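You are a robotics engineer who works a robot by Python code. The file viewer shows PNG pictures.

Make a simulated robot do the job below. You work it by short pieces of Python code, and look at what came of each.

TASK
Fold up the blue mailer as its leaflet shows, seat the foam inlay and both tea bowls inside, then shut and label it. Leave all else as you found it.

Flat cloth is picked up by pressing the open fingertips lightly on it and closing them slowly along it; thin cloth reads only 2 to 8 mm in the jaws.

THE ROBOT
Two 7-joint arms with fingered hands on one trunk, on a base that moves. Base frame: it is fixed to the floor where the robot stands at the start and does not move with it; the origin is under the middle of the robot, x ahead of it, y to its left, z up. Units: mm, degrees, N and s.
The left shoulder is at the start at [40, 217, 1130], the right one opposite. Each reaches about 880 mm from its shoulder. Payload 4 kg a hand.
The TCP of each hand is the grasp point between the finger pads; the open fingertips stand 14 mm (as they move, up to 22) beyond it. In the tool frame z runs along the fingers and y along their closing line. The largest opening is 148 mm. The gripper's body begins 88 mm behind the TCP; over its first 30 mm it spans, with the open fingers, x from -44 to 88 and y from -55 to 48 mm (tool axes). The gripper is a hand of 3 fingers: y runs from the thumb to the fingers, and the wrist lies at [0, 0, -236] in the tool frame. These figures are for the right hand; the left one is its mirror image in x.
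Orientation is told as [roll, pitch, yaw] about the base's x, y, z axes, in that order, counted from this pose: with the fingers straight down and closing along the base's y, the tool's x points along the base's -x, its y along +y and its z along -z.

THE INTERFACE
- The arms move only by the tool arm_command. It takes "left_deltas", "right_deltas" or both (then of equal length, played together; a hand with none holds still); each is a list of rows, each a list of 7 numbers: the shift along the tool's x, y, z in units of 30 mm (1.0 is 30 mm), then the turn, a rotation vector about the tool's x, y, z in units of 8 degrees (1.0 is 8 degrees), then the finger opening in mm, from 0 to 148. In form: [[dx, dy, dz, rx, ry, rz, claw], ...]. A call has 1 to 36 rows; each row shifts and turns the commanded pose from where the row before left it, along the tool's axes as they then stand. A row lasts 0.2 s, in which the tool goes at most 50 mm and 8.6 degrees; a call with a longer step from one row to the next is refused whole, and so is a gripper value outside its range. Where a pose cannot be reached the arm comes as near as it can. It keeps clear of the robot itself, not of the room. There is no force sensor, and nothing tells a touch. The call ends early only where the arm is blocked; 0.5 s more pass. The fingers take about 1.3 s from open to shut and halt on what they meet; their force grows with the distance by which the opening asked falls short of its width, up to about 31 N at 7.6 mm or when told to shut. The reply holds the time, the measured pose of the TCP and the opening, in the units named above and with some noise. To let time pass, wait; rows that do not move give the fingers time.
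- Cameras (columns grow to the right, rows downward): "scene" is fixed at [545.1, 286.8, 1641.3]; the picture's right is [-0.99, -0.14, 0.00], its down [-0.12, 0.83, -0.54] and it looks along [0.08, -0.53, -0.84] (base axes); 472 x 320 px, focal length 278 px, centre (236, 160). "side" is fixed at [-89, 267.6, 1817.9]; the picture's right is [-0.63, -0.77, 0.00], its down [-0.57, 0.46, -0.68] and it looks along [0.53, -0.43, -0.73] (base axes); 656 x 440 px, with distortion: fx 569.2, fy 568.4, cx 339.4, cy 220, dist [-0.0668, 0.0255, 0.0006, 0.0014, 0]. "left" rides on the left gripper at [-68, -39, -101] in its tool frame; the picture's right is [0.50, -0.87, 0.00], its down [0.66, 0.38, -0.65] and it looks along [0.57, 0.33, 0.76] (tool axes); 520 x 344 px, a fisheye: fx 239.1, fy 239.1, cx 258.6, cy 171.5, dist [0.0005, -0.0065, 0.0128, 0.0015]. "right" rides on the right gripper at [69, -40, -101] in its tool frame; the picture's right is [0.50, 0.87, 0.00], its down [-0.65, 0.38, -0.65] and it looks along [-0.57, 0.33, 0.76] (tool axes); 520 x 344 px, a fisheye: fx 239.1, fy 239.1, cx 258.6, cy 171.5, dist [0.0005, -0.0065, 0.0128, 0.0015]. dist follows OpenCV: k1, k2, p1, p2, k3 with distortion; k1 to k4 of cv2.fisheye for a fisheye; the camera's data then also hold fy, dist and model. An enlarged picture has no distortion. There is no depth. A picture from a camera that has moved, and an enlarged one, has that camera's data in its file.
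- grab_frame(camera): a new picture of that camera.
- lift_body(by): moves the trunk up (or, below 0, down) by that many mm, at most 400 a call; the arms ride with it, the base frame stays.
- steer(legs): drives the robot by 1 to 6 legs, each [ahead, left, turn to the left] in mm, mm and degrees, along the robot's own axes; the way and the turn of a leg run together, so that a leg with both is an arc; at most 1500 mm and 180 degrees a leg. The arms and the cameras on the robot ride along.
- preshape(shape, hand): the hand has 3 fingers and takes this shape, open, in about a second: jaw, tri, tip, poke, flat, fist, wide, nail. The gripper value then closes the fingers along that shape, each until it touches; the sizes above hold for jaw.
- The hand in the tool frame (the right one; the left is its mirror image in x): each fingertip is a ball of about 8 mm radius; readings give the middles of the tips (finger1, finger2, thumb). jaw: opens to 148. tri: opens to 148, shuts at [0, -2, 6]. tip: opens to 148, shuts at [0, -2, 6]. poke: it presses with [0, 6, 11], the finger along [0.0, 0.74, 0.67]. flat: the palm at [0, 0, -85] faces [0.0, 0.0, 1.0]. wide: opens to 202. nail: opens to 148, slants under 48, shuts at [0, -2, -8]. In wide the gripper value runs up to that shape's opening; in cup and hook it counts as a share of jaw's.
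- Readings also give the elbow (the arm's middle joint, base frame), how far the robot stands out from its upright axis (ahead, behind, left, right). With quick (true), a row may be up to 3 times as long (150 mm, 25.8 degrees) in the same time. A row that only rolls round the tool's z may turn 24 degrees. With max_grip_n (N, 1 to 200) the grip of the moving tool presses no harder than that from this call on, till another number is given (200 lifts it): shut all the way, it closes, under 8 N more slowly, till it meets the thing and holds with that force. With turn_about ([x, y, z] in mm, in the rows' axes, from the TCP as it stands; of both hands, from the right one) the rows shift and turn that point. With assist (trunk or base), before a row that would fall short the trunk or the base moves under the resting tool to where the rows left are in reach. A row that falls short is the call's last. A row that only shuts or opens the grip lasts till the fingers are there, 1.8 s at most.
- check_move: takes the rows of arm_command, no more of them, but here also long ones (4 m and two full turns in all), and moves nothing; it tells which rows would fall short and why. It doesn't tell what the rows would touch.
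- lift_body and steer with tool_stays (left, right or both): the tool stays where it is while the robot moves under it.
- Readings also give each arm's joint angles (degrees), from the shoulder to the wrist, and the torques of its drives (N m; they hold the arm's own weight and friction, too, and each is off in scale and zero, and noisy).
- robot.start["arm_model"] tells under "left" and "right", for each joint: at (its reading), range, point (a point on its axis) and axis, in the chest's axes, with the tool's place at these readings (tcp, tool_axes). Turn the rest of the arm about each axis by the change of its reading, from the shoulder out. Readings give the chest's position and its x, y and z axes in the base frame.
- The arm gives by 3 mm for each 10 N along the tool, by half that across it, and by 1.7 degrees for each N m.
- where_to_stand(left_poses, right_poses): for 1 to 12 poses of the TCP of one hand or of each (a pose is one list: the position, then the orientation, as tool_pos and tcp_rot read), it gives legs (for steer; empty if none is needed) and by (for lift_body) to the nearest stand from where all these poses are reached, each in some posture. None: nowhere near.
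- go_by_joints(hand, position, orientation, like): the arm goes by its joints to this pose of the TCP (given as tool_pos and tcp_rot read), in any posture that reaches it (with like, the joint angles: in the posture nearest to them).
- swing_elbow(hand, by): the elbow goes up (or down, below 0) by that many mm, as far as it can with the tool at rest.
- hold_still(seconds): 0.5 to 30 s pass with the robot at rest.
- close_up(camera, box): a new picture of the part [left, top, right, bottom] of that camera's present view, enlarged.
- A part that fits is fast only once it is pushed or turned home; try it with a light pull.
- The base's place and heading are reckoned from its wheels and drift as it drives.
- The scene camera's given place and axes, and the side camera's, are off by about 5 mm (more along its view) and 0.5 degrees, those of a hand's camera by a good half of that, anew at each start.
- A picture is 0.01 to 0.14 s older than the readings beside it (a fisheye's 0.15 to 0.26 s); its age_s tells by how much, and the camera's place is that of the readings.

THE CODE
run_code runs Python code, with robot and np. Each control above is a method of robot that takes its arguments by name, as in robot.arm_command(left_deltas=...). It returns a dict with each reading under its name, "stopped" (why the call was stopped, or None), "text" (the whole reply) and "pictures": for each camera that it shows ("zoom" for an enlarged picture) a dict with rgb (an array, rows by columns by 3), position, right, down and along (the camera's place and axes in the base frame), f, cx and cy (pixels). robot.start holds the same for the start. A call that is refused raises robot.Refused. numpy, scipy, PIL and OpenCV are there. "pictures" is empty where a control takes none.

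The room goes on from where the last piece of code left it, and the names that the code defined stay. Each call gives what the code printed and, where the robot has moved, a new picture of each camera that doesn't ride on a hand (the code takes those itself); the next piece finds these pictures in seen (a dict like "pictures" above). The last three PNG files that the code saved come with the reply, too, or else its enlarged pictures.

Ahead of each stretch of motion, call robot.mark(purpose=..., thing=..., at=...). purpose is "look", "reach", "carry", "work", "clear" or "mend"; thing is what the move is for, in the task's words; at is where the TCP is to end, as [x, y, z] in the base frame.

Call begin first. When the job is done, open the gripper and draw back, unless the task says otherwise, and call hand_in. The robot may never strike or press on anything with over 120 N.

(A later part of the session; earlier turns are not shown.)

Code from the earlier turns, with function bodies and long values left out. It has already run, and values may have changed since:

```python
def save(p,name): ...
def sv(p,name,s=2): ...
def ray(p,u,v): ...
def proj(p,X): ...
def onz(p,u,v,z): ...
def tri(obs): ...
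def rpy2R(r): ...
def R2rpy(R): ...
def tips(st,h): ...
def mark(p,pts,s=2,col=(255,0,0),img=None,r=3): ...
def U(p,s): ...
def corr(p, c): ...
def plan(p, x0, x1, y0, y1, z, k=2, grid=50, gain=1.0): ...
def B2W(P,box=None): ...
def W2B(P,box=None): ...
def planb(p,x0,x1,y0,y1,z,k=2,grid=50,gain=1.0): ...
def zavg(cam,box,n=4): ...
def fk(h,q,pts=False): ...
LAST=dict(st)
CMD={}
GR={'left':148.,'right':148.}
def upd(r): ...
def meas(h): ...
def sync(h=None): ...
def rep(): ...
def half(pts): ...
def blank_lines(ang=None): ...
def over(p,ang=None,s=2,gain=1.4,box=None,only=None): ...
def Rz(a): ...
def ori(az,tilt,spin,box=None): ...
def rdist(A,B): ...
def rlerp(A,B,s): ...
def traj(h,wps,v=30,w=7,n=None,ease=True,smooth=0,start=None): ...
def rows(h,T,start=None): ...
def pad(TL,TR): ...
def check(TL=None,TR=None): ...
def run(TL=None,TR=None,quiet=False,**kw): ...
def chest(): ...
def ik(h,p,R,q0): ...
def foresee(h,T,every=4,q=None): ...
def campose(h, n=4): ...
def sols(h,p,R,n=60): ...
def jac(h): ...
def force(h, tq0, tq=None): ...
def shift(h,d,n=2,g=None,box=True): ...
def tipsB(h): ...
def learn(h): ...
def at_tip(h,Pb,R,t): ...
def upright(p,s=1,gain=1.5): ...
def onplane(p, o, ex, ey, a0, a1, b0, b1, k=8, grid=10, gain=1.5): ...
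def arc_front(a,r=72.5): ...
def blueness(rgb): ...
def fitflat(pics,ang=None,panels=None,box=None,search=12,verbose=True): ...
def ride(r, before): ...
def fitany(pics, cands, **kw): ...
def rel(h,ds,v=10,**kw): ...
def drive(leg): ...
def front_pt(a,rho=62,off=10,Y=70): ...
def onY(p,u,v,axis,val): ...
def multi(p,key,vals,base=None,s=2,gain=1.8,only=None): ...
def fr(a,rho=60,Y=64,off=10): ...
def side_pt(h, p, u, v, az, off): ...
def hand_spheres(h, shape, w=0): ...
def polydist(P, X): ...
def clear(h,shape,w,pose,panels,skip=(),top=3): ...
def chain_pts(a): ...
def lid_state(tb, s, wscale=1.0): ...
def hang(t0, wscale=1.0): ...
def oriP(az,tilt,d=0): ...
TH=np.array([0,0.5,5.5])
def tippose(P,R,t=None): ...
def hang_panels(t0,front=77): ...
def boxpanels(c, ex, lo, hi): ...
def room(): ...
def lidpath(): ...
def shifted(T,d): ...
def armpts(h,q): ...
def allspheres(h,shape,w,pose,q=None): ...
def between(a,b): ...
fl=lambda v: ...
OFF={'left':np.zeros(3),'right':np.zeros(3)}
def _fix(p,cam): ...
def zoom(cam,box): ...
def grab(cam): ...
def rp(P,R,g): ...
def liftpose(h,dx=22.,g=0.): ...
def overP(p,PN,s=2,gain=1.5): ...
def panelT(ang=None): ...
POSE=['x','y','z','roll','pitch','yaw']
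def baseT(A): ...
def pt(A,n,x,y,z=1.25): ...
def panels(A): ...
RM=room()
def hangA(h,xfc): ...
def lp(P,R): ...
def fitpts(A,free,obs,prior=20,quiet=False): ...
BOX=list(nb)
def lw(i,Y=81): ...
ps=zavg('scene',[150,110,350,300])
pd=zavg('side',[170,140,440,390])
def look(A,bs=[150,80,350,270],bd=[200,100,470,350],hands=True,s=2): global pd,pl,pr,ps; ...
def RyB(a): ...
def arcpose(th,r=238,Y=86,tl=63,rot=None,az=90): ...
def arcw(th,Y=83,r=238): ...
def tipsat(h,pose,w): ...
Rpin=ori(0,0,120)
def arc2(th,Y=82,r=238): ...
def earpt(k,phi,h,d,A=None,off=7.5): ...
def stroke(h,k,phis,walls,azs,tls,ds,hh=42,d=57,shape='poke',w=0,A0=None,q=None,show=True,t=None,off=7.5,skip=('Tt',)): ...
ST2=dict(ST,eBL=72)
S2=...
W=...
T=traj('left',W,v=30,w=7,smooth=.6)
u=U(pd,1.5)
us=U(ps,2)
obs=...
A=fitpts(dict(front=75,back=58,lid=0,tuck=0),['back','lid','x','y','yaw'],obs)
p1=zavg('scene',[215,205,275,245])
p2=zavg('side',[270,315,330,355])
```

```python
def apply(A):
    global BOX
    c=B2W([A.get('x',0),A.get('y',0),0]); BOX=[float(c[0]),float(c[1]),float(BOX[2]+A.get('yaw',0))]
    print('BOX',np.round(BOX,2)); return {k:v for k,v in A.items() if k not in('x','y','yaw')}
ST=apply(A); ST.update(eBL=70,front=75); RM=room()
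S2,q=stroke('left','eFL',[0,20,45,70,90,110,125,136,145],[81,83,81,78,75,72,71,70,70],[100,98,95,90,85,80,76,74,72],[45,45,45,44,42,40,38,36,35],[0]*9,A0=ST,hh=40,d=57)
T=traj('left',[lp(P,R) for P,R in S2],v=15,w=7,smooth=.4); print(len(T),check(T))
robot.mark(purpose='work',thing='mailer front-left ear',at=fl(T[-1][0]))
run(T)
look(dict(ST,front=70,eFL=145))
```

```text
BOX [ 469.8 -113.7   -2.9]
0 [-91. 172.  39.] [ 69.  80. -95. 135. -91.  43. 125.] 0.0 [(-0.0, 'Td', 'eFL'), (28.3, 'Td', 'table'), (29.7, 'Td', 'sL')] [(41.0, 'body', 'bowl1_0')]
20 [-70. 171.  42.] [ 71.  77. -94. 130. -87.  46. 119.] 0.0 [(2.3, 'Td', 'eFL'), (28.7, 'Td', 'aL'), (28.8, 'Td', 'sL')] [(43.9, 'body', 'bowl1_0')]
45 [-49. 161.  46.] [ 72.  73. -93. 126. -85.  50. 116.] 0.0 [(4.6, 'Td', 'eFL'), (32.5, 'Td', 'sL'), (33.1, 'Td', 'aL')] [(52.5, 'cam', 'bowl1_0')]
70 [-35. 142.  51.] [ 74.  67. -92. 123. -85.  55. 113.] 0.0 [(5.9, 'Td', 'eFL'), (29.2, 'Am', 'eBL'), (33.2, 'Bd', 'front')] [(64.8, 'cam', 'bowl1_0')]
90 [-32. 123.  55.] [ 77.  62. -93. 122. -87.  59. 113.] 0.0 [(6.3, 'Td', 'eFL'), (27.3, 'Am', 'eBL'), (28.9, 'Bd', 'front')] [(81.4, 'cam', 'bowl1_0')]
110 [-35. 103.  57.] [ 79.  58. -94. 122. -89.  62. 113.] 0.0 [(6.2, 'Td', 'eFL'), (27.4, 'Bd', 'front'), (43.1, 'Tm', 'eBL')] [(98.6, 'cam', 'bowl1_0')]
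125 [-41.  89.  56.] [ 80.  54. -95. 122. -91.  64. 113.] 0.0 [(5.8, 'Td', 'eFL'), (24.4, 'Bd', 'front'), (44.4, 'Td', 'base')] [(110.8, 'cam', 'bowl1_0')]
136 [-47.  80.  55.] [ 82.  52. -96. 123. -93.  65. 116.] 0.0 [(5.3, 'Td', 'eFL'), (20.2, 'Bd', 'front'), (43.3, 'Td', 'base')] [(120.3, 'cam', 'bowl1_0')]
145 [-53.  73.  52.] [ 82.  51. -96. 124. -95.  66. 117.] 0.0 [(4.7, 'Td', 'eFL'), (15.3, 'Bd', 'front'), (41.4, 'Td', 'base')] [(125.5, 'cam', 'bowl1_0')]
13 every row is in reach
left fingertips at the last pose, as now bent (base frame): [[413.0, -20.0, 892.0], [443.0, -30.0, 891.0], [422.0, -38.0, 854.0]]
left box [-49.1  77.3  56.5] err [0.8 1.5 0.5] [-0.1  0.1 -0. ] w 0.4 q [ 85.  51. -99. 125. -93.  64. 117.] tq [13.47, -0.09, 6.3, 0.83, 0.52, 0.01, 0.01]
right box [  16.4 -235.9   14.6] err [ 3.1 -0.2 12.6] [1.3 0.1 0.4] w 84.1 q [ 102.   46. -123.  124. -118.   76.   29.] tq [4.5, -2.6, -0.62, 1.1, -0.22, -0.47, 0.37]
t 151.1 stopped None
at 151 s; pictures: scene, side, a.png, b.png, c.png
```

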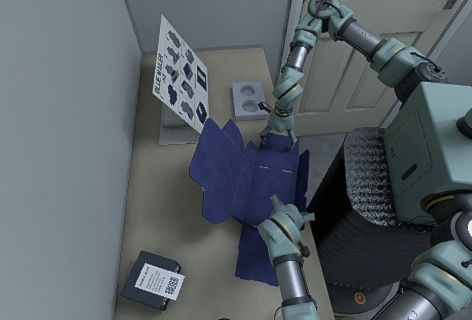

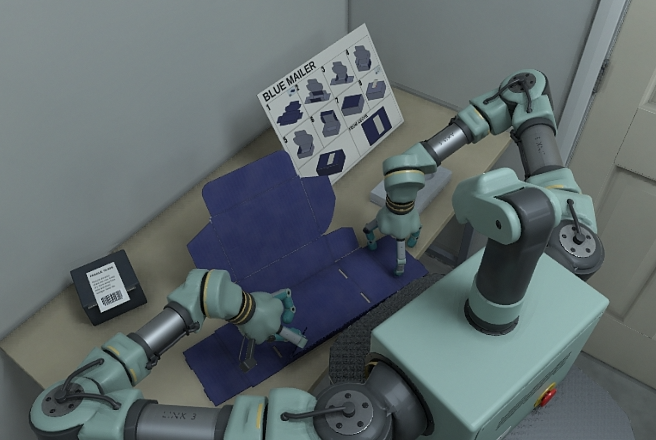

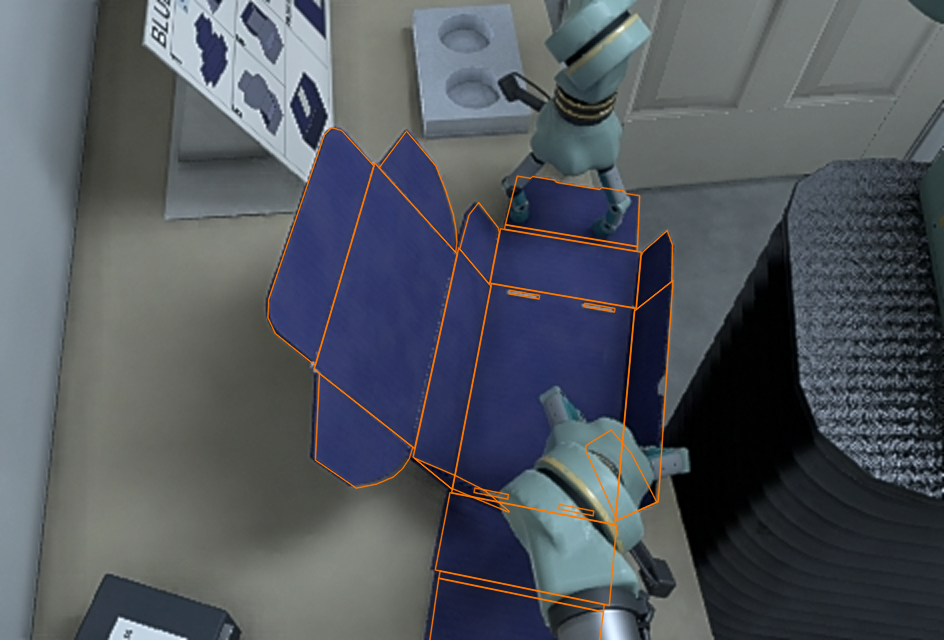

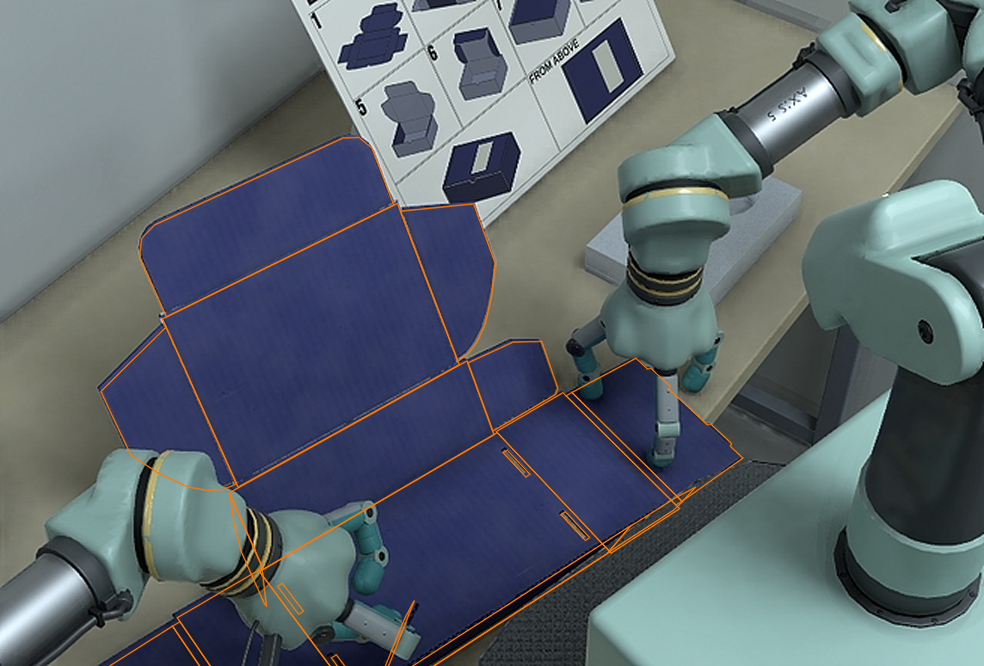

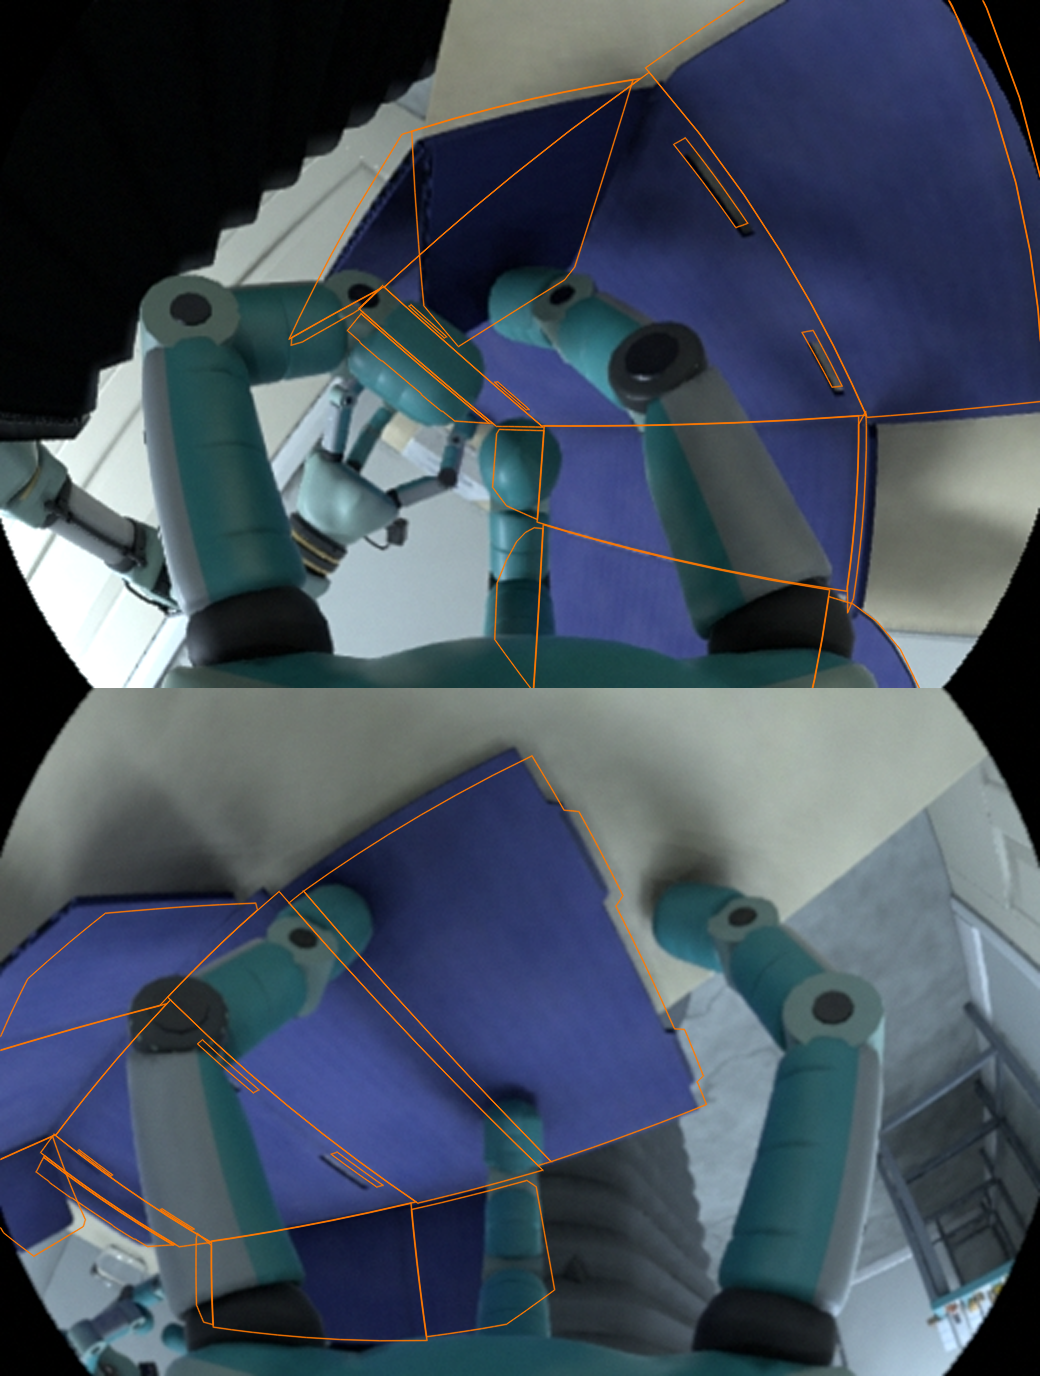

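```python
W=[lp([-37,97,57],oriP(78,37)),lp([-30,135,62],oriP(82,36)),lp([-18,150,100],oriP(85,28)),lp([20,140,135],oriP(85,15))]
T=traj('left',W,v=28,w=7,smooth=.6); print(len(T),check(T))
PN=panels(dict(ST,eFL=80))
for p,R,g in T: print(W2B(p+R@TH).round(0),clear('left','poke',0,(p+OFF['left'],R),PN,[('Tt',('eFL',))],2))
robot.mark(purpose='clear',thing='mailer front-left ear',at=fl(T[-1][0]))
run(T)
look(dict(ST,front=75,eFL=80))
```

```text
8 every row is in reach
left fingertips at the last pose, as now bent (base frame): [[483.0, 28.0, 977.0], [515.0, 24.0, 976.0], [498.0, 24.0, 938.0]]
[-46.  80.  53.] [(-11.2, 'Tm', 'eFL'), (14.1, 'Bd', 'front')]
[-37.  97.  56.] [(-8.7, 'Tm', 'eFL'), (21.7, 'Bd', 'front')]
[-30. 122.  60.] [(-5.2, 'Td', 'eFL'), (31.8, 'Bd', 'front')]
[-24. 139.  74.] [(10.6, 'Td', 'eFL'), (36.1, 'Am', 'eBL')]
[-15. 147.  96.] [(28.2, 'Td', 'eFL'), (48.4, 'Ad', 'eBL')]
[  1. 145. 115.] [(46.4, 'Td', 'eFL'), (48.2, 'Tt', 'eBL')]
[ 15. 141. 128.] [(47.0, 'Tt', 'eBL'), (62.3, 'Td', 'eFL')]
[ 22. 140. 134.] [(48.8, 'Tt', 'eBL'), (70.4, 'Td', 'eFL')]
left box [ 23.6 140.5 138.5] err [ 1.5 -1.1 -1. ] [ 0.   0.3 -0. ] w 0.4 q [ 103.   48. -100.  118. -100.   86.  124.] tq [15.6, -1.69, 7.05, -0.84, 0.24, 0.12, -0.01]
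right box [  16.9 -235.9   14.3] err [ 3.6 -0.3 12.3] [1.6 0.6 0. ] w 84.6 q [ 102.   46. -123.  124. -117.   76.   29.] tq [3.88, -2.03, -0.31, 1.1, -0.3, -0.76, 0.04]
t 153.3 stopped None
at 153 s; pictures: scene, side, a.png, b.png, c.png
```

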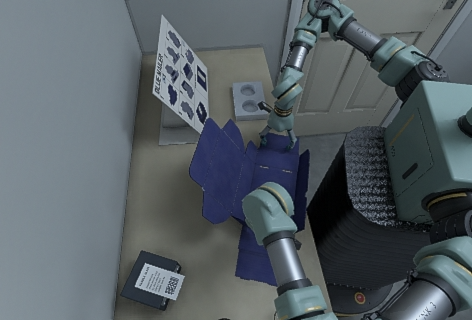

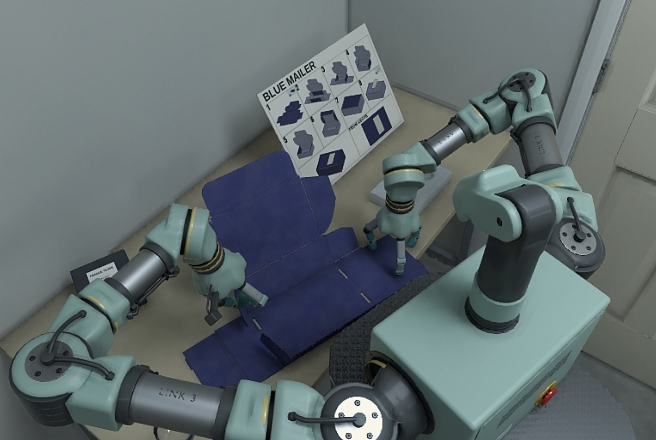

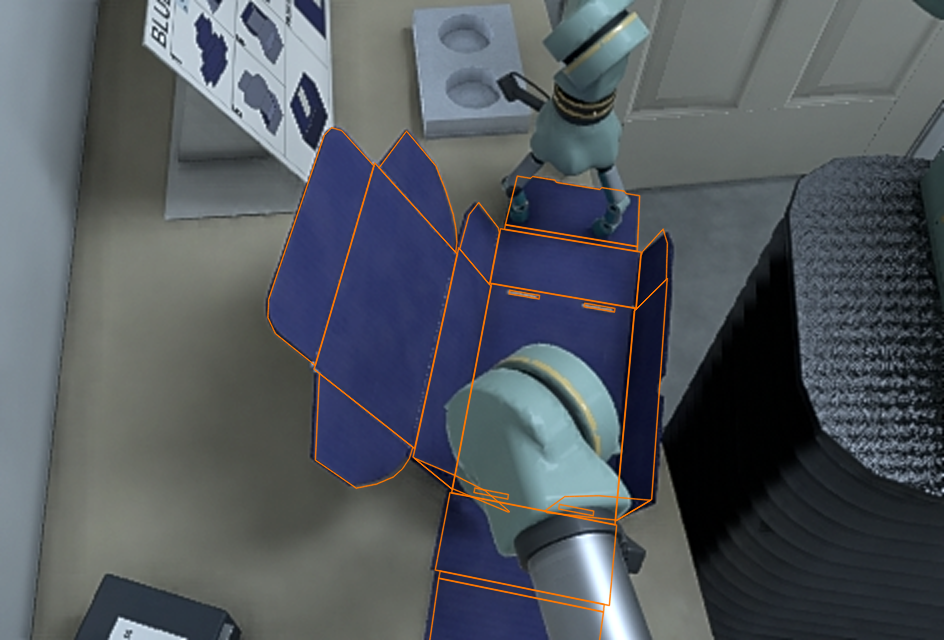

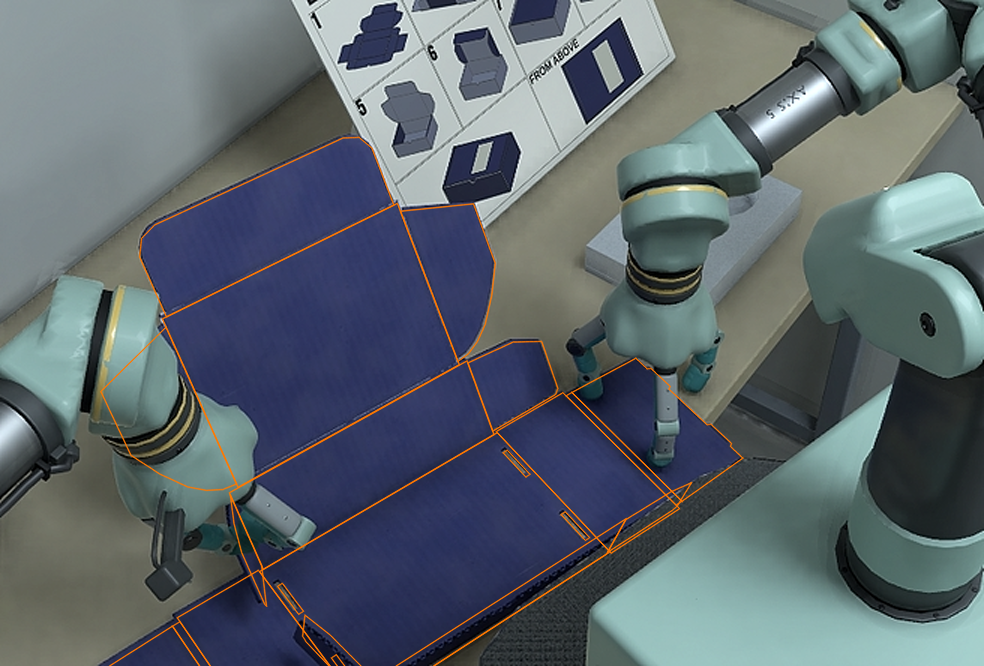

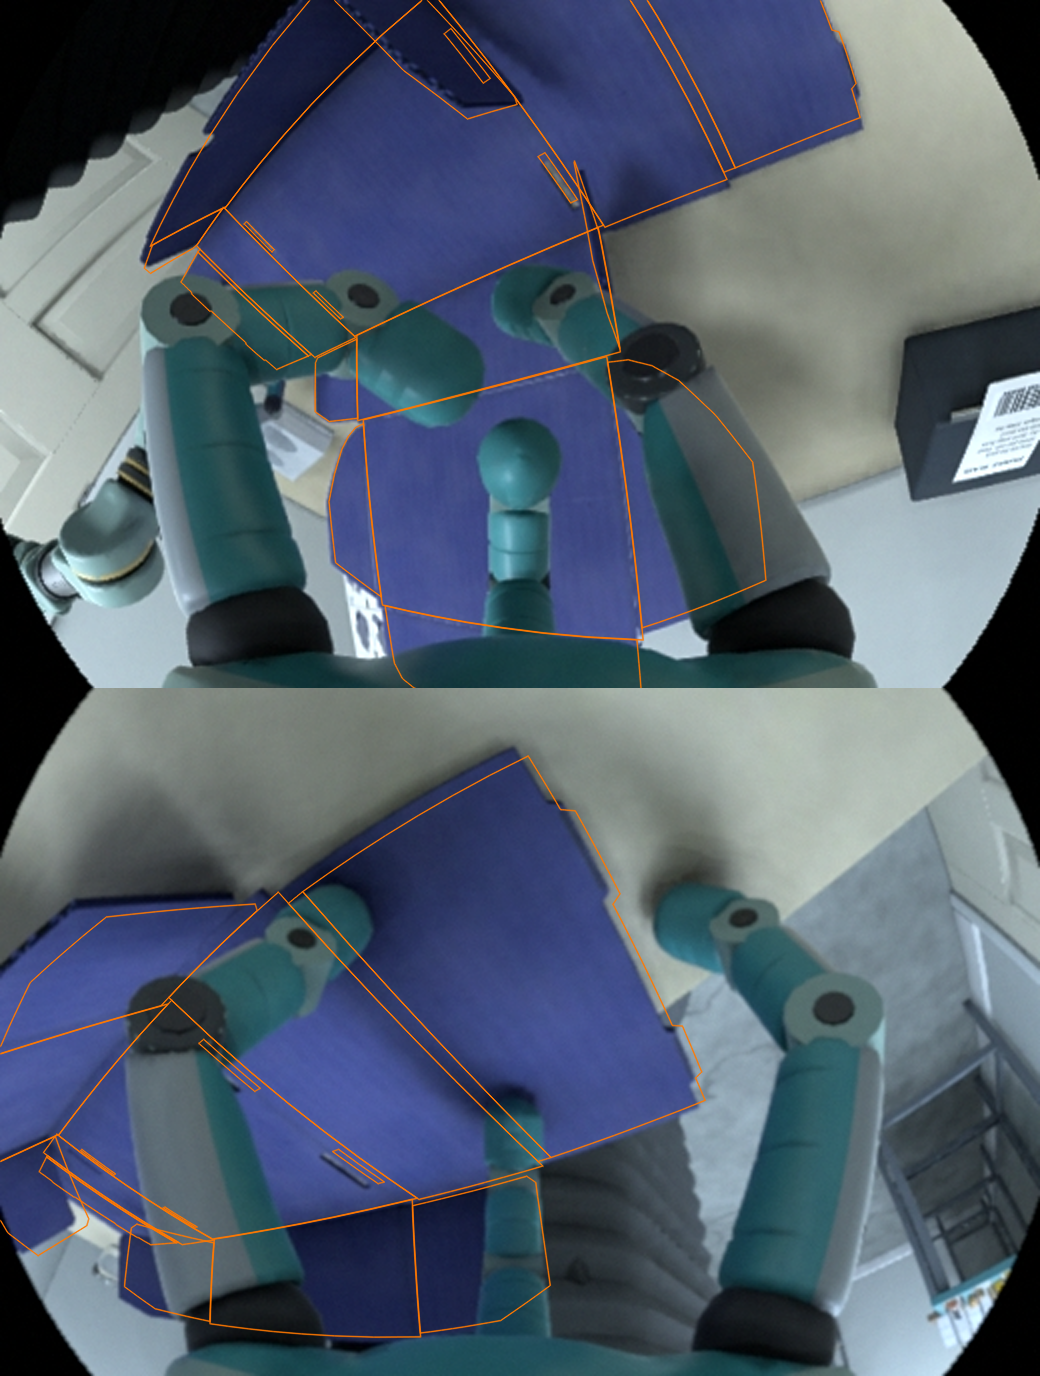

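```python
def simear(al0,phi0,mu=.3,kw=1.5,hz=74.25,hy=118,fr=0,show=False):
    # quasi-static: viscous hinges, penalty contact with regularised friction; panel turns about (hy,hz)
    ke=kw*.29; al,ph=np.radians(al0),np.radians(90.); dt=2e-4; out=[]
    pts=[(70.5,0.),(67,46.5),(54.5,72.5)]
    K=np.array([kw,ke])*57.3; Cd=K*.25; q=np.array([al,ph]); q0=np.radians([al0,phi0]); w=np.radians(25)
    from scipy.optimize import fsolve
    def pos(q,h,d): return np.array([-76.5-h*np.sin(q[0])+d*np.sin(q[1])*np.cos(q[0]),114.5+d*np.cos(q[1]),1.25+h*np.cos(q[0])+d*np.sin(q[1])*np.sin(q[0])])
    from scipy.optimize import minimize
    N=np.zeros(3); prev=q.copy(); aprev=0
    for a in np.radians(np.arange(1,150,1.)):
        n=np.array([0,-np.cos(a),-np.sin(a)]); t=np.array([0,-np.sin(a),np.cos(a)]); o=np.array([0,hy,hz])
        tp=np.array([0,-np.sin(aprev),np.cos(aprev)])
        def gaps(x): return np.array([(pos(x,*p)-o)@n-2.0 if ((pos(x,*p)-o)@t>-1 and pos(x,*p)[0]>-73.5) else 5 for p in pts])
        for it in range(25):
            def E(x):
                e=.5*(K*(x-q0)**2).sum()+.5*20*(np.minimum(gaps(x),0)**2).sum()+.5*2e4*min(x[1]-np.pi/2,0)**2
                for p,Nn in zip(pts,N):
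                    if Nn>0:
                        P=pos(x,*p);Pp=pos(prev,*p); e+=mu*Nn*np.sqrt((P[0]-Pp[0])**2+((P-o)@t-(Pp-o)@tp)**2+1e-4)
                return e
            q=minimize(E,q,method='Nelder-Mead',options=dict(xatol=1e-5,fatol=1e-6,initial_simplex=[q,q+[.003,0],q+[0,.003]])).x
            N2=-20*np.minimum(gaps(q),0); done=np.abs(N2-N).max()<.01; N=.5*N+.5*N2
            if done: break
        prev=q.copy(); aprev=a; out.append((np.degrees(a),*np.degrees(q),N.sum()))
        if N.sum()>30: break
    return np.array(out)
for al0,ph0,mu in((15,75,.3),(19,75,.3),(19,55,.3),(19,75,.5),(25,75,.3)):
    o=simear(al0,ph0,mu); print(al0,ph0,mu,[tuple(np.round(r,1)) for r in o[[i for i in (29,49,69,79,89,104,119,139) if i<len(o)]+[-1]].tolist()].__repr__().replace('np.float64',''))
```

```text
15 75 0.3 [((30.0), (14.6), (91.0), (0.2)), ((50.0), (13.2), (93.6), (0.3)), ((70.0), (10.1), (96.5), (0.6)), ((80.0), (7.7), (96.7), (0.7)), ((90.0), (5.3), (90.0), (0.7)), ((105.0), (4.0), (89.9), (0.8)), ((120.0), (2.3), (89.9), (1.1)), ((140.0), (-0.9), (89.6), (3.0)), ((149.0), (-1.8), (89.0), (8.4))]
19 75 0.3 [((30.0), (18.5), (92.3), (0.2)), ((50.0), (17.0), (96.3), (0.4)), ((70.0), (13.3), (101.9), (0.9)), ((80.0), (9.8), (104.3), (1.2)), ((90.0), (5.3), (94.2), (0.6)), ((105.0), (4.0), (89.9), (1.1)), ((120.0), (2.3), (89.9), (1.5)), ((140.0), (-0.7), (89.5), (3.8)), ((149.0), (-1.4), (88.8), (9.7))]
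19 55 0.3 [((30.0), (18.5), (92.2), (0.5)), ((50.0), (16.8), (96.1), (0.7)), ((70.0), (12.6), (100.7), (1.2)), ((80.0), (8.3), (99.0), (0.9)), ((90.0), (5.4), (89.9), (1.0)), ((105.0), (4.0), (89.9), (1.1)), ((120.0), (2.3), (89.8), (1.5)), ((140.0), (-0.6), (89.5), (3.8)), ((149.0), (-1.4), (88.8), (9.7))]
19 75 0.5 [((30.0), (18.6), (92.3), (0.2)), ((50.0), (17.4), (96.4), (0.5)), ((70.0), (14.2), (103.0), (2.0)), ((80.0), (11.0), (107.1), (5.1)), ((90.0), (6.4), (110.5), (8.2)), ((105.0), (4.0), (89.9), (1.5)), ((120.0), (3.4), (89.2), (10.5)), ((140.0), (2.9), (88.0), (20.8)), ((149.0), (2.7), (87.4), (24.2))]
25 75 0.3 [((30.0), (24.6), (93.7), (0.2)), ((50.0), (23.3), (99.3), (0.4)), ((70.0), (19.4), (109.3), (1.2)), ((80.0), (14.7), (116.5), (2.1)), ((90.0), (6.7), (122.4), (2.7)), ((105.0), (4.0), (89.9), (1.6)), ((120.0), (2.4), (89.8), (2.0)), ((140.0), (-0.4), (89.4), (5.1)), ((149.0), (-0.9), (88.6), (11.3))]
at 153 s; pictures: none, as the robot has not moved
```

```python
from scipy.optimize import minimize
def simear2(aln,G,phi0,mu=.3,kw=1.5,hz=74.25,hy=118,fr=0,al0=None):
    ke=kw*.29; pts=[(70.5,0.),(67,46.5),(54.5,72.5)]; out=[]
    K=np.array([kw,ke])*57.3; q0=np.radians([aln,phi0]); q=np.radians([al0,90.])
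    def pos(q,h,d): return np.array([-76.5-h*np.sin(q[0])+d*np.sin(q[1])*np.cos(q[0]),114.5+d*np.cos(q[1]),1.25+h*np.cos(q[0])+d*np.sin(q[1])*np.sin(q[0])])
    N=np.zeros(3); prev=q.copy(); aprev=0
    for a in np.radians(np.arange(1,125,1.)):
        n=np.array([0,-np.cos(a),-np.sin(a)]); t=np.array([0,-np.sin(a),np.cos(a)]); o=np.array([0,hy,hz]); tp=np.array([0,-np.sin(aprev),np.cos(aprev)])
        def gaps(x): return np.array([(pos(x,*p)-o)@n-2.0 if ((pos(x,*p)-o)@t>-1 and pos(x,*p)[0]>-73.5) else 5 for p in pts])
        for it in range(25):
            def E(x):
                e=.5*(K*(x-q0)**2).sum()+G*np.cos(x[0])+.5*20*(np.minimum(gaps(x),0)**2).sum()+.5*2e4*min(x[1]-np.pi/2,0)**2+fr*np.sqrt((x[0]-prev[0])**2+1e-8)+fr*.29*np.sqrt((x[1]-prev[1])**2+1e-8)
                for p,Nn in zip(pts,N):
                    if Nn>0:
                        P=pos(x,*p);Pp=pos(prev,*p); e+=mu*Nn*np.sqrt((P[0]-Pp[0])**2+((P-o)@t-(Pp-o)@tp)**2+1e-4)
                return e
            q=minimize(E,q,method='Nelder-Mead',options=dict(xatol=1e-5,fatol=1e-6,initial_simplex=[q,q+[.003,0],q+[0,.003]])).x
            N2=-20*np.minimum(gaps(q),0); done=np.abs(N2-N).max()<.01; N=.5*N+.5*N2
            if done: break
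        prev=q.copy(); aprev=a; out.append((np.degrees(a),*np.degrees(q),N.sum()))
        if N.sum()>30: break
    return np.array(out)
for kw_ in (dict(mu=.3),dict(mu=.3,fr=10),dict(mu=.3,fr=25),dict(mu=.4,fr=10),dict(mu=.3,fr=10,hz=80.75)):
    o=simear2(12,55,70,al0=31,**kw_); print(kw_,np.round(o[[i for i in (29,49,69,79,89,96,104,119) if i<len(o)]+[-1]],1).tolist())
```

```text
{'mu': 0.3} [[30.0, 30.2, 94.4, 0.3], [50.0, 29.3, 100.9, 0.6], [70.0, 25.8, 113.3, 1.4], [80.0, 20.8, 124.1, 2.5], [90.0, 9.7, 138.9, 4.1], [97.0, 4.7, 90.0, 0.8], [105.0, 4.0, 89.9, 0.8], [120.0, 2.3, 89.9, 1.0], [124.0, 1.7, 89.9, 1.1]]
{'mu': 0.3, 'fr': 10} [[30.0, 31.0, 94.4, 0.4], [50.0, 30.9, 101.2, 0.7], [70.0, 30.8, 110.8, 0.9], [80.0, 28.8, 120.0, 1.2], [90.0, 24.3, 134.0, 2.5], [97.0, 17.3, 149.0, 4.2], [103.0, 5.9, 167.6, 39.4]]
{'mu': 0.3, 'fr': 25} [[30.0, 31.0, 94.4, 0.5], [50.0, 31.0, 101.1, 0.9], [70.0, 30.8, 110.7, 1.2], [80.0, 28.8, 119.9, 1.9], [90.0, 24.3, 133.9, 3.2], [97.0, 17.3, 148.8, 5.3], [102.0, 8.9, 163.1, 31.8]]
{'mu': 0.4, 'fr': 10} [[30.0, 30.9, 94.4, 0.4], [50.0, 30.9, 101.1, 0.8], [70.0, 29.3, 114.1, 2.5], [80.0, 25.9, 126.1, 5.3], [90.0, 16.5, 146.1, 12.3], [96.0, 4.2, 164.9, 36.0]]
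{'mu': 0.3, 'fr': 10, 'hz': 80.75} [[30.0, 31.0, 91.1, 0.2], [50.0, 30.7, 93.7, 0.4], [70.0, 28.2, 97.3, 1.4], [80.0, 26.9, 101.8, 11.9], [87.0, 25.0, 105.0, 33.9]]
at 153 s; pictures: none, as the robot has not moved
```

```python
ST.update(front=71,eFL=77,eBL=70)
def earframe(A,k):
    T=baseT(A)@panelT({a:v for a,v in A.items() if a not in POSE})[k]; sx=-1 if k[1]=='F' else 1; sy=1 if k[2]=='L' else -1
    return T[:3,:3]@[sx,0,0],T[:3,:3]@[0,sy,0],T[:3,:3]@[0,0,-1]   # up the wall, along the ear, outward
def earpinch(A,k='eBL',h=8.0,d=52,t1=15,t2=5,yoff=-3):
    up,al,ou=earframe(A,k); sx=-1 if k[1]=='F' else 1; sy=1 if k[2]=='L' else -1
    P=pt(A,k,sx*(76.5+h),sy*(114.5+d),1.25)
    z=-(up+np.tan(np.radians(t1))*al-np.tan(np.radians(t2))*ou); z/=np.linalg.norm(z)
    y=-ou-(-ou@z)*z; y/=np.linalg.norm(y); R=Rz(BOX[2])@np.c_[np.cross(y,z),y,z]
    return B2W(P)-R@[0,yoff,6],R
SH=np.array([-70.,0,0])   # planned drive
def ikb(h,pose,q): return ik(h,pose[0]-SH,pose[1],q)
q=np.array(LAST['left_joint angles'])
for b,ph,w in((59,70,34),(59,70,2),(66,85,2),(75,100,2),(86,110,2),(86,118,2)):
    A=dict(ST,back=b,eBL=ph,lid=-1); pose=earpinch(A); q,e,el=ikb('left',pose,q)
    print(b,ph,W2B(pose[0]).round(0),R2rpy(pose[1]).round(0),q.round(0),round(e,1),clear('left','jaw',w,pose,panels(A),[('T',('eBL','base')),('A',('eBL','base')),('B',('eBL','base'))],4),tipsat('left',pose,9))
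TJ=np.array([0,-1,6.])
HB=dict(ST,back=86,eBL=112,lid=0)
def strokeR(k,phis,walls,azs,tls,ds,hh,d,A0,q,show=True,off=12):
    out=[]
    for phi,wl,az,tl,dd in zip(phis,walls,azs,tls,ds):
        A=dict(A0); A['front' if k[1]=='F' else 'back']=wl
        P,A=earpt(k,phi,hh,d,A,off); R=oriP(az,tl,dd); pose=tippose(P,R,TJ); out.append((P,R))
        if phi<0: A[k]=0
        q,e,el=ikb('right',pose,q)
        PN=panels(A); C,r_,tg=hand_spheres('right','jaw',0); X=W2B(pose[0]+C@pose[1].T); dd_=polydist(PN[k],X)-r_-1.25
        if show: print(phi,P.round(0),q.round(0),round(e,1),'ear',round(dd_.min(),1),tg[dd_.argmin()],clear('right','jaw',0,pose,{a:v for a,v in PN.items() if a!=k},(),2),clear('right','jaw',0,pose,RM,(),2)[-1:])
    return out,q
qr=np.array(LAST['right_joint angles'])
S3,qr=strokeR('eBR',[-16,0,20,45,70,90,110,130,145,157],[86]*10,[-75,-75,-80,-92,-105,-117,-130,-140,-146,-150],[52,52,52,52,50,48,46,44,42,42],[0]*10,40,57,HB,qr)
S4,qr=strokeR('eFR',[-16,0,20,45,70,90,110,125,138],[71,77,79,78,75,72,70,69,68],[-110,-110,-105,-100,-95,-88,-82,-78,-75],[42,42,42,42,40,38,36,34,34],[0]*9,40,57,dict(HB,eBR=90),qr)
```

```text
59 70 [ 39. 130.  39.] [  6. -14. 157.] [  96.   23. -113.   78.  -98.   97.   88.] 0.0 [(19.1, 'Bt', 'eFL'), (19.9, 'At', 'sL'), (20.5, 'Am', 'back'), (21.4, 'Am', 'lid')] {'Tt': array([ 42., 141.,  32.]), 'At': array([ 46., 120.,  31.]), 'Bt': array([ 26., 127.,  37.]), 'cam': array([ 33., 176., 165.])}
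59 70 [ 39. 130.  39.] [  6. -14. 157.] [  96.   23. -113.   78.  -98.   97.   88.] 0.0 [(21.6, 'At', 'sL'), (24.1, 'At', 'table'), (26.2, 'Am', 'back'), (27.9, 'Am', 'lid')] {'Tt': array([ 42., 141.,  32.]), 'At': array([ 46., 120.,  31.]), 'Bt': array([ 26., 127.,  37.]), 'cam': array([ 33., 176., 165.])}
66 85 [ 33. 116.  35.] [ -3.  -9. 172.] [  96.   23. -111.   87. -106.   95.  114.] 0.0 [(18.5, 'At', 'sL'), (20.1, 'At', 'table'), (20.9, 'Am', 'back'), (22.9, 'Am', 'lid')] {'Tt': array([ 33., 128.,  30.]), 'At': array([ 42., 109.,  28.]), 'Bt': array([ 21., 111.,  31.]), 'cam': array([  3., 143., 163.])}
75 100 [ 30. 102.  28.] [  -7.    0. -173.] [  94.   23. -109.   95. -119.   96.  140.] 0.0 [(13.2, 'Bt', 'table'), (13.5, 'Am', 'back'), (13.5, 'Tt', 'sL'), (15.3, 'Ap', 'lid')] {'Tt': array([ 28., 115.,  23.]), 'At': array([41., 98., 21.]), 'Bt': array([20., 95., 21.]), 'cam': array([-24., 107., 150.])}
86 110 [29. 93. 18.] [  -6.   11. -163.] [  91.   22. -107.  103. -133.   98.  161.] 0.1 [(2.3, 'Bt', 'table'), (7.5, 'Am', 'back'), (9.1, 'Ap', 'lid'), (10.5, 'Tt', 'sL')] {'Tt': array([ 25., 106.,  14.]), 'At': array([42., 92., 14.]), 'Bt': array([22., 85., 10.]), 'cam': array([-48.,  84., 128.])}
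86 118 [32. 86. 18.] [  -7.   11. -155.] [  90.   20. -106.  100. -133.  102.  166.] 0.0 [(2.0, 'Bt', 'table'), (2.4, 'Am', 'back'), (3.6, 'Ap', 'lid'), (16.4, 'Tt', 'sL')] {'Tt': array([27., 98., 14.]), 'At': array([45., 87., 14.]), 'Bt': array([26., 77.,  9.]), 'cam': array([-42.,  65., 128.])}
-16 [ 108. -166.   39.] [ 72.  37. -82.  59. -74.  91.  61.] 0.1 ear 2.9 Am [(27.6, 'Td', 'table'), (36.6, 'Tt', 'sR')] [(43.9, 'cam', 'foam0')]
0 [  93. -171.   40.] [ 71.  40. -82.  64. -74.  89.  64.] 0.0 ear -8.5 Ad [(28.7, 'Td', 'table'), (29.3, 'Tt', 'sR')] [(44.4, 'cam', 'foam0')]
20 [  72. -173.   42.] [ 69.  46. -79.  77. -74.  79.  76.] 0.0 ear -5.6 Ad [(27.6, 'Td', 'sR'), (28.3, 'Td', 'aR')] [(53.2, 'body', 'foam0')]
45 [  48. -164.   43.] [ 63.  54. -76.  95. -77.  60. 100.] 0.0 ear -2.5 Ad [(29.2, 'Td', 'sR'), (29.6, 'Tm', 'bR')] [(67.6, 'body', 'foam0')]
70 [  30. -146.   45.] [ 62.  57. -78. 111. -96.  45. 137.] 0.0 ear -0.8 At [(29.0, 'Bm', 'dR'), (30.6, 'Tt', 'sR')] [(105.6, 'body', 'foam0')]
90 [  22. -128.   45.] [  56.   55.  -71.  122. -127.   51.  171.] 0.0 ear -0.4 At [(21.0, 'cam', 'eFR'), (31.3, 'Tt', 'sR')] [(143.9, 'body', 'foam0')]
110 [  21. -107.   45.] [  35.   40.  -43.  129. -157.   85.  172.] 0.0 ear -0.0 At [(13.3, 'cam', 'eFR'), (23.4, 'cam', 'front')] [(180.0, 'body', 'foam0')]
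130 [ 27. -88.  45.] [  36.   33.  -43.  130. -164.   99.  172.] 49.1 ear 0.6 At [(11.9, 'cam', 'front'), (16.5, 'cam', 'eFR')] [(205.7, 'body', 'foam0')]
145 [ 36. -75.  44.] [  39.   30.  -47.  129. -164.  106.  172.] 85.4 ear 1.3 At [(15.2, 'cam', 'front'), (29.5, 'Bd', 'back')] [(220.0, 'body', 'foam0')]
157 [ 45. -67.  44.] [  41.   28.  -48.  128. -164.  108.  172.] 107.8 ear 0.8 Bt [(17.6, 'cam', 'front'), (20.6, 'Bt', 'back')] [(226.5, 'Bp', 'foam0')]
-16 [-116. -166.   30.] [  14.   54.  -26.  143. -138.   83.  149.] 0.0 ear -5.2 Bm [(18.8, 'Tt', 'table'), (36.1, 'Bt', 'sR')] [(207.8, 'body', 'foam0')]
0 [ -98. -172.   37.] [  17.   54.  -26.  140. -135.   84.  147.] 0.0 ear -9.5 Bd [(26.2, 'Tt', 'table'), (30.2, 'Tt', 'sR')] [(194.0, 'Bp', 'foam0')]
20 [ -77. -173.   42.] [  23.   54.  -28.  134. -128.   85.  138.] 0.0 ear -7.9 Bd [(28.3, 'Tt', 'sR'), (30.8, 'Tt', 'table')] [(176.6, 'body', 'foam0')]
45 [ -55. -164.   47.] [  30.   51.  -32.  127. -124.   88.  131.] 0.0 ear -3.4 Bd [(33.3, 'Tt', 'sR'), (35.8, 'Tt', 'table')] [(157.9, 'body', 'foam0')]
70 [ -39. -146.   53.] [  38.   47.  -37.  122. -124.   93.  126.] 0.0 ear -0.2 Bt [(39.2, 'Tt', 'sR'), (40.6, 'Bd', 'eBR')] [(154.0, 'body', 'foam0')]
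90 [ -35. -128.   57.] [  44.   44.  -43.  118. -123.   97.  120.] 0.0 ear 0.9 Bt [(25.8, 'Bd', 'eBR'), (40.1, 'Am', 'front')] [(160.3, 'body', 'foam0')]
110 [ -36. -107.   59.] [  49.   40.  -47.  115. -124.  100.  116.] 0.0 ear 0.4 At [(24.6, 'Bd', 'eBR'), (38.4, 'Am', 'front')] [(174.3, 'body', 'foam0')]
125 [-40. -93.  58.] [  52.   38.  -51.  114. -125.  103.  114.] 0.0 ear -0.1 At [(32.2, 'Tm', 'eBR'), (35.9, 'Am', 'front')] [(188.4, 'body', 'foam0')]
138 [-47. -81.  56.] [  53.   36.  -52.  114. -124.  103.  112.] 0.0 ear -0.3 At [(30.9, 'Am', 'front'), (34.2, 'Tm', 'eBR')] [(197.8, 'body', 'foam0')]
at 153 s; pictures: none, as the robot has not moved
```

```python
def oriS(az,tl,spin): return ori(az,tl,spin)
Rw=ori(-68,46,25)
W=[(B2W([15,-236,34]),Rpin,84,14),(B2W([40,-240,70]),rlerp(Rpin,Rw,.3),55),(B2W([85,-232,82]),rlerp(Rpin,Rw,.75),10),(B2W([112,-222,72]),Rw,0)]
TR=traj('right',W,v=30,w=8,smooth=.7); print(len(TR),check(None,TR))
for p,R,g in TR[::2]+TR[-1:]: print(W2B(p).round(0),round(g),clear('right','jaw',g,(p,R),panels(ST),(),2),clear('right','jaw',g,(p,R),RM,(),2))
foresee('right',TR)
```

```text
18 every row is in reach
right fingertips at the last pose, as now bent (base frame): [[523.0, -337.0, 887.0], [604.0, -306.0, 891.0], [585.0, -370.0, 835.0]]
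[  14. -236.    7.] 84 [(-8.6, 'Tt', 'bR'), (-7.4, 'Tt', 'table')] [(-7.4, 'Tt', 'table'), (61.6, 'Am', 'foam0')]
[  15. -236.   29.] 84 [(12.4, 'Tt', 'bR'), (14.9, 'Tt', 'table')] [(14.9, 'Tt', 'table'), (64.4, 'Am', 'foam0')]
[  25. -238.   48.] 72 [(28.5, 'Tt', 'bR'), (31.0, 'Tt', 'table')] [(31.0, 'Tt', 'table'), (69.5, 'Ad', 'foam0')]
[  37. -239.   66.] 58 [(42.4, 'Tt', 'bR'), (44.9, 'Tt', 'table')] [(44.9, 'Tt', 'table'), (76.5, 'Ad', 'foam0')]
[  51. -238.   73.] 44 [(48.1, 'Tt', 'bR'), (50.3, 'Tt', 'table')] [(50.3, 'Tt', 'table'), (83.0, 'Tm', 'foam0')]
[  66. -235.   77.] 29 [(49.5, 'Tt', 'eBR'), (52.6, 'Tt', 'bR')] [(54.0, 'Tt', 'table'), (73.5, 'Tm', 'foam0')]
[  80. -233.   81.] 15 [(41.7, 'Bt', 'eBR'), (53.9, 'Bm', 'dR')] [(59.5, 'Tt', 'table'), (65.7, 'Tm', 'foam0')]
[  95. -228.   78.] 6 [(33.0, 'Bt', 'eBR'), (42.4, 'Bm', 'dR')] [(56.3, 'Tm', 'foam0'), (56.3, 'Tm', 'foam3')]
[ 109. -223.   73.] 1 [(27.3, 'Bt', 'eBR'), (40.9, 'Bm', 'dR')] [(48.4, 'Tp', 'foam0'), (48.4, 'Tp', 'foam3')]
[ 112. -222.   72.] 0 [(27.1, 'Bt', 'eBR'), (41.7, 'Bm', 'dR')] [(46.8, 'Tp', 'foam0'), (46.8, 'Tp', 'foam3')]
0 [ 101.   45. -124.  124. -119.   76.   31.] 0.0 [ 392. -587. 1169.]
4 [ 104.   46. -120.  118. -106.   80.   28.] 0.0 [ 383. -594. 1187.]
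8 [ 102.   48. -115.  101.  -88.   86.   30.] 0.0 [ 381. -599. 1176.]
12 [  96.   48. -111.   87.  -75.   89.   39.] 0.0 [ 383. -600. 1153.]
16 [  90.   49. -108.   79.  -63.   85.   55.] 0.0 [ 380. -603. 1123.]
17 [  89.   49. -107.   78.  -62.   84.   56.] 0.1 [ 380. -604. 1121.]
at 153 s; pictures: scene, side
```

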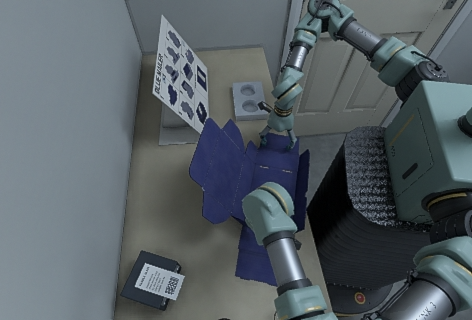

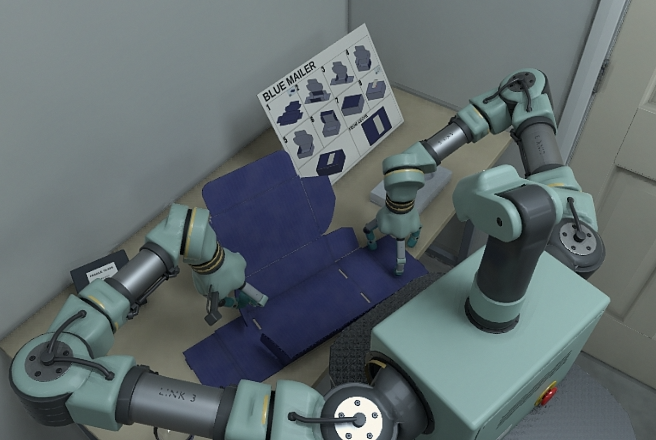

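```python
robot.mark(purpose='reach',thing='mailer back-right ear',at=fl(TR[-1][0]))
run(None,TR,quiet=True)
m0={h:meas(h)[0] for h in CMD}
r=upd(robot.steer(legs=[[-70,0,0]],tool_stays='both')); print(r['stopped'],LAST['robot x, y, heading'],{h:meas(h)[0]-m0[h] for h in CMD})
robot.mark(purpose='reach',thing='mailer back-left ear',at=fl(earpinch(ST)[0]))
r=upd(robot.preshape(shape='jaw',hand='left')); print(r['stopped'])
sync(); GR['left']=148.; rep()
look(ST)
```

```text
None [13.0, -136.1, -0.0] {'left': array([-0.6,  0.8, -0.3]), 'right': array([0.5, 0.8, 0. ])}
None
left box [ 25.6 141.8 137.8] err [0. 0. 0.] [0. 0. 0.] w 145.7 q [ 102.   42. -101.  102.  -98.   88.  112.] tq [17.27, -1.66, 7.09, -0.95, 0.26, 0.17, 0.04]
right box [ 114.3 -222.3   71.9] err [0. 0. 0.] [0. 0. 0.] w 0.0 q [  88.   38. -106.   56.  -64.   96.   45.] tq [19.41, 1.06, 5.58, 0.12, 0.58, 0.38, 0.06]
t 160.9 stopped None
at 161 s; pictures: scene, side, a.png, b.png, c.png
```

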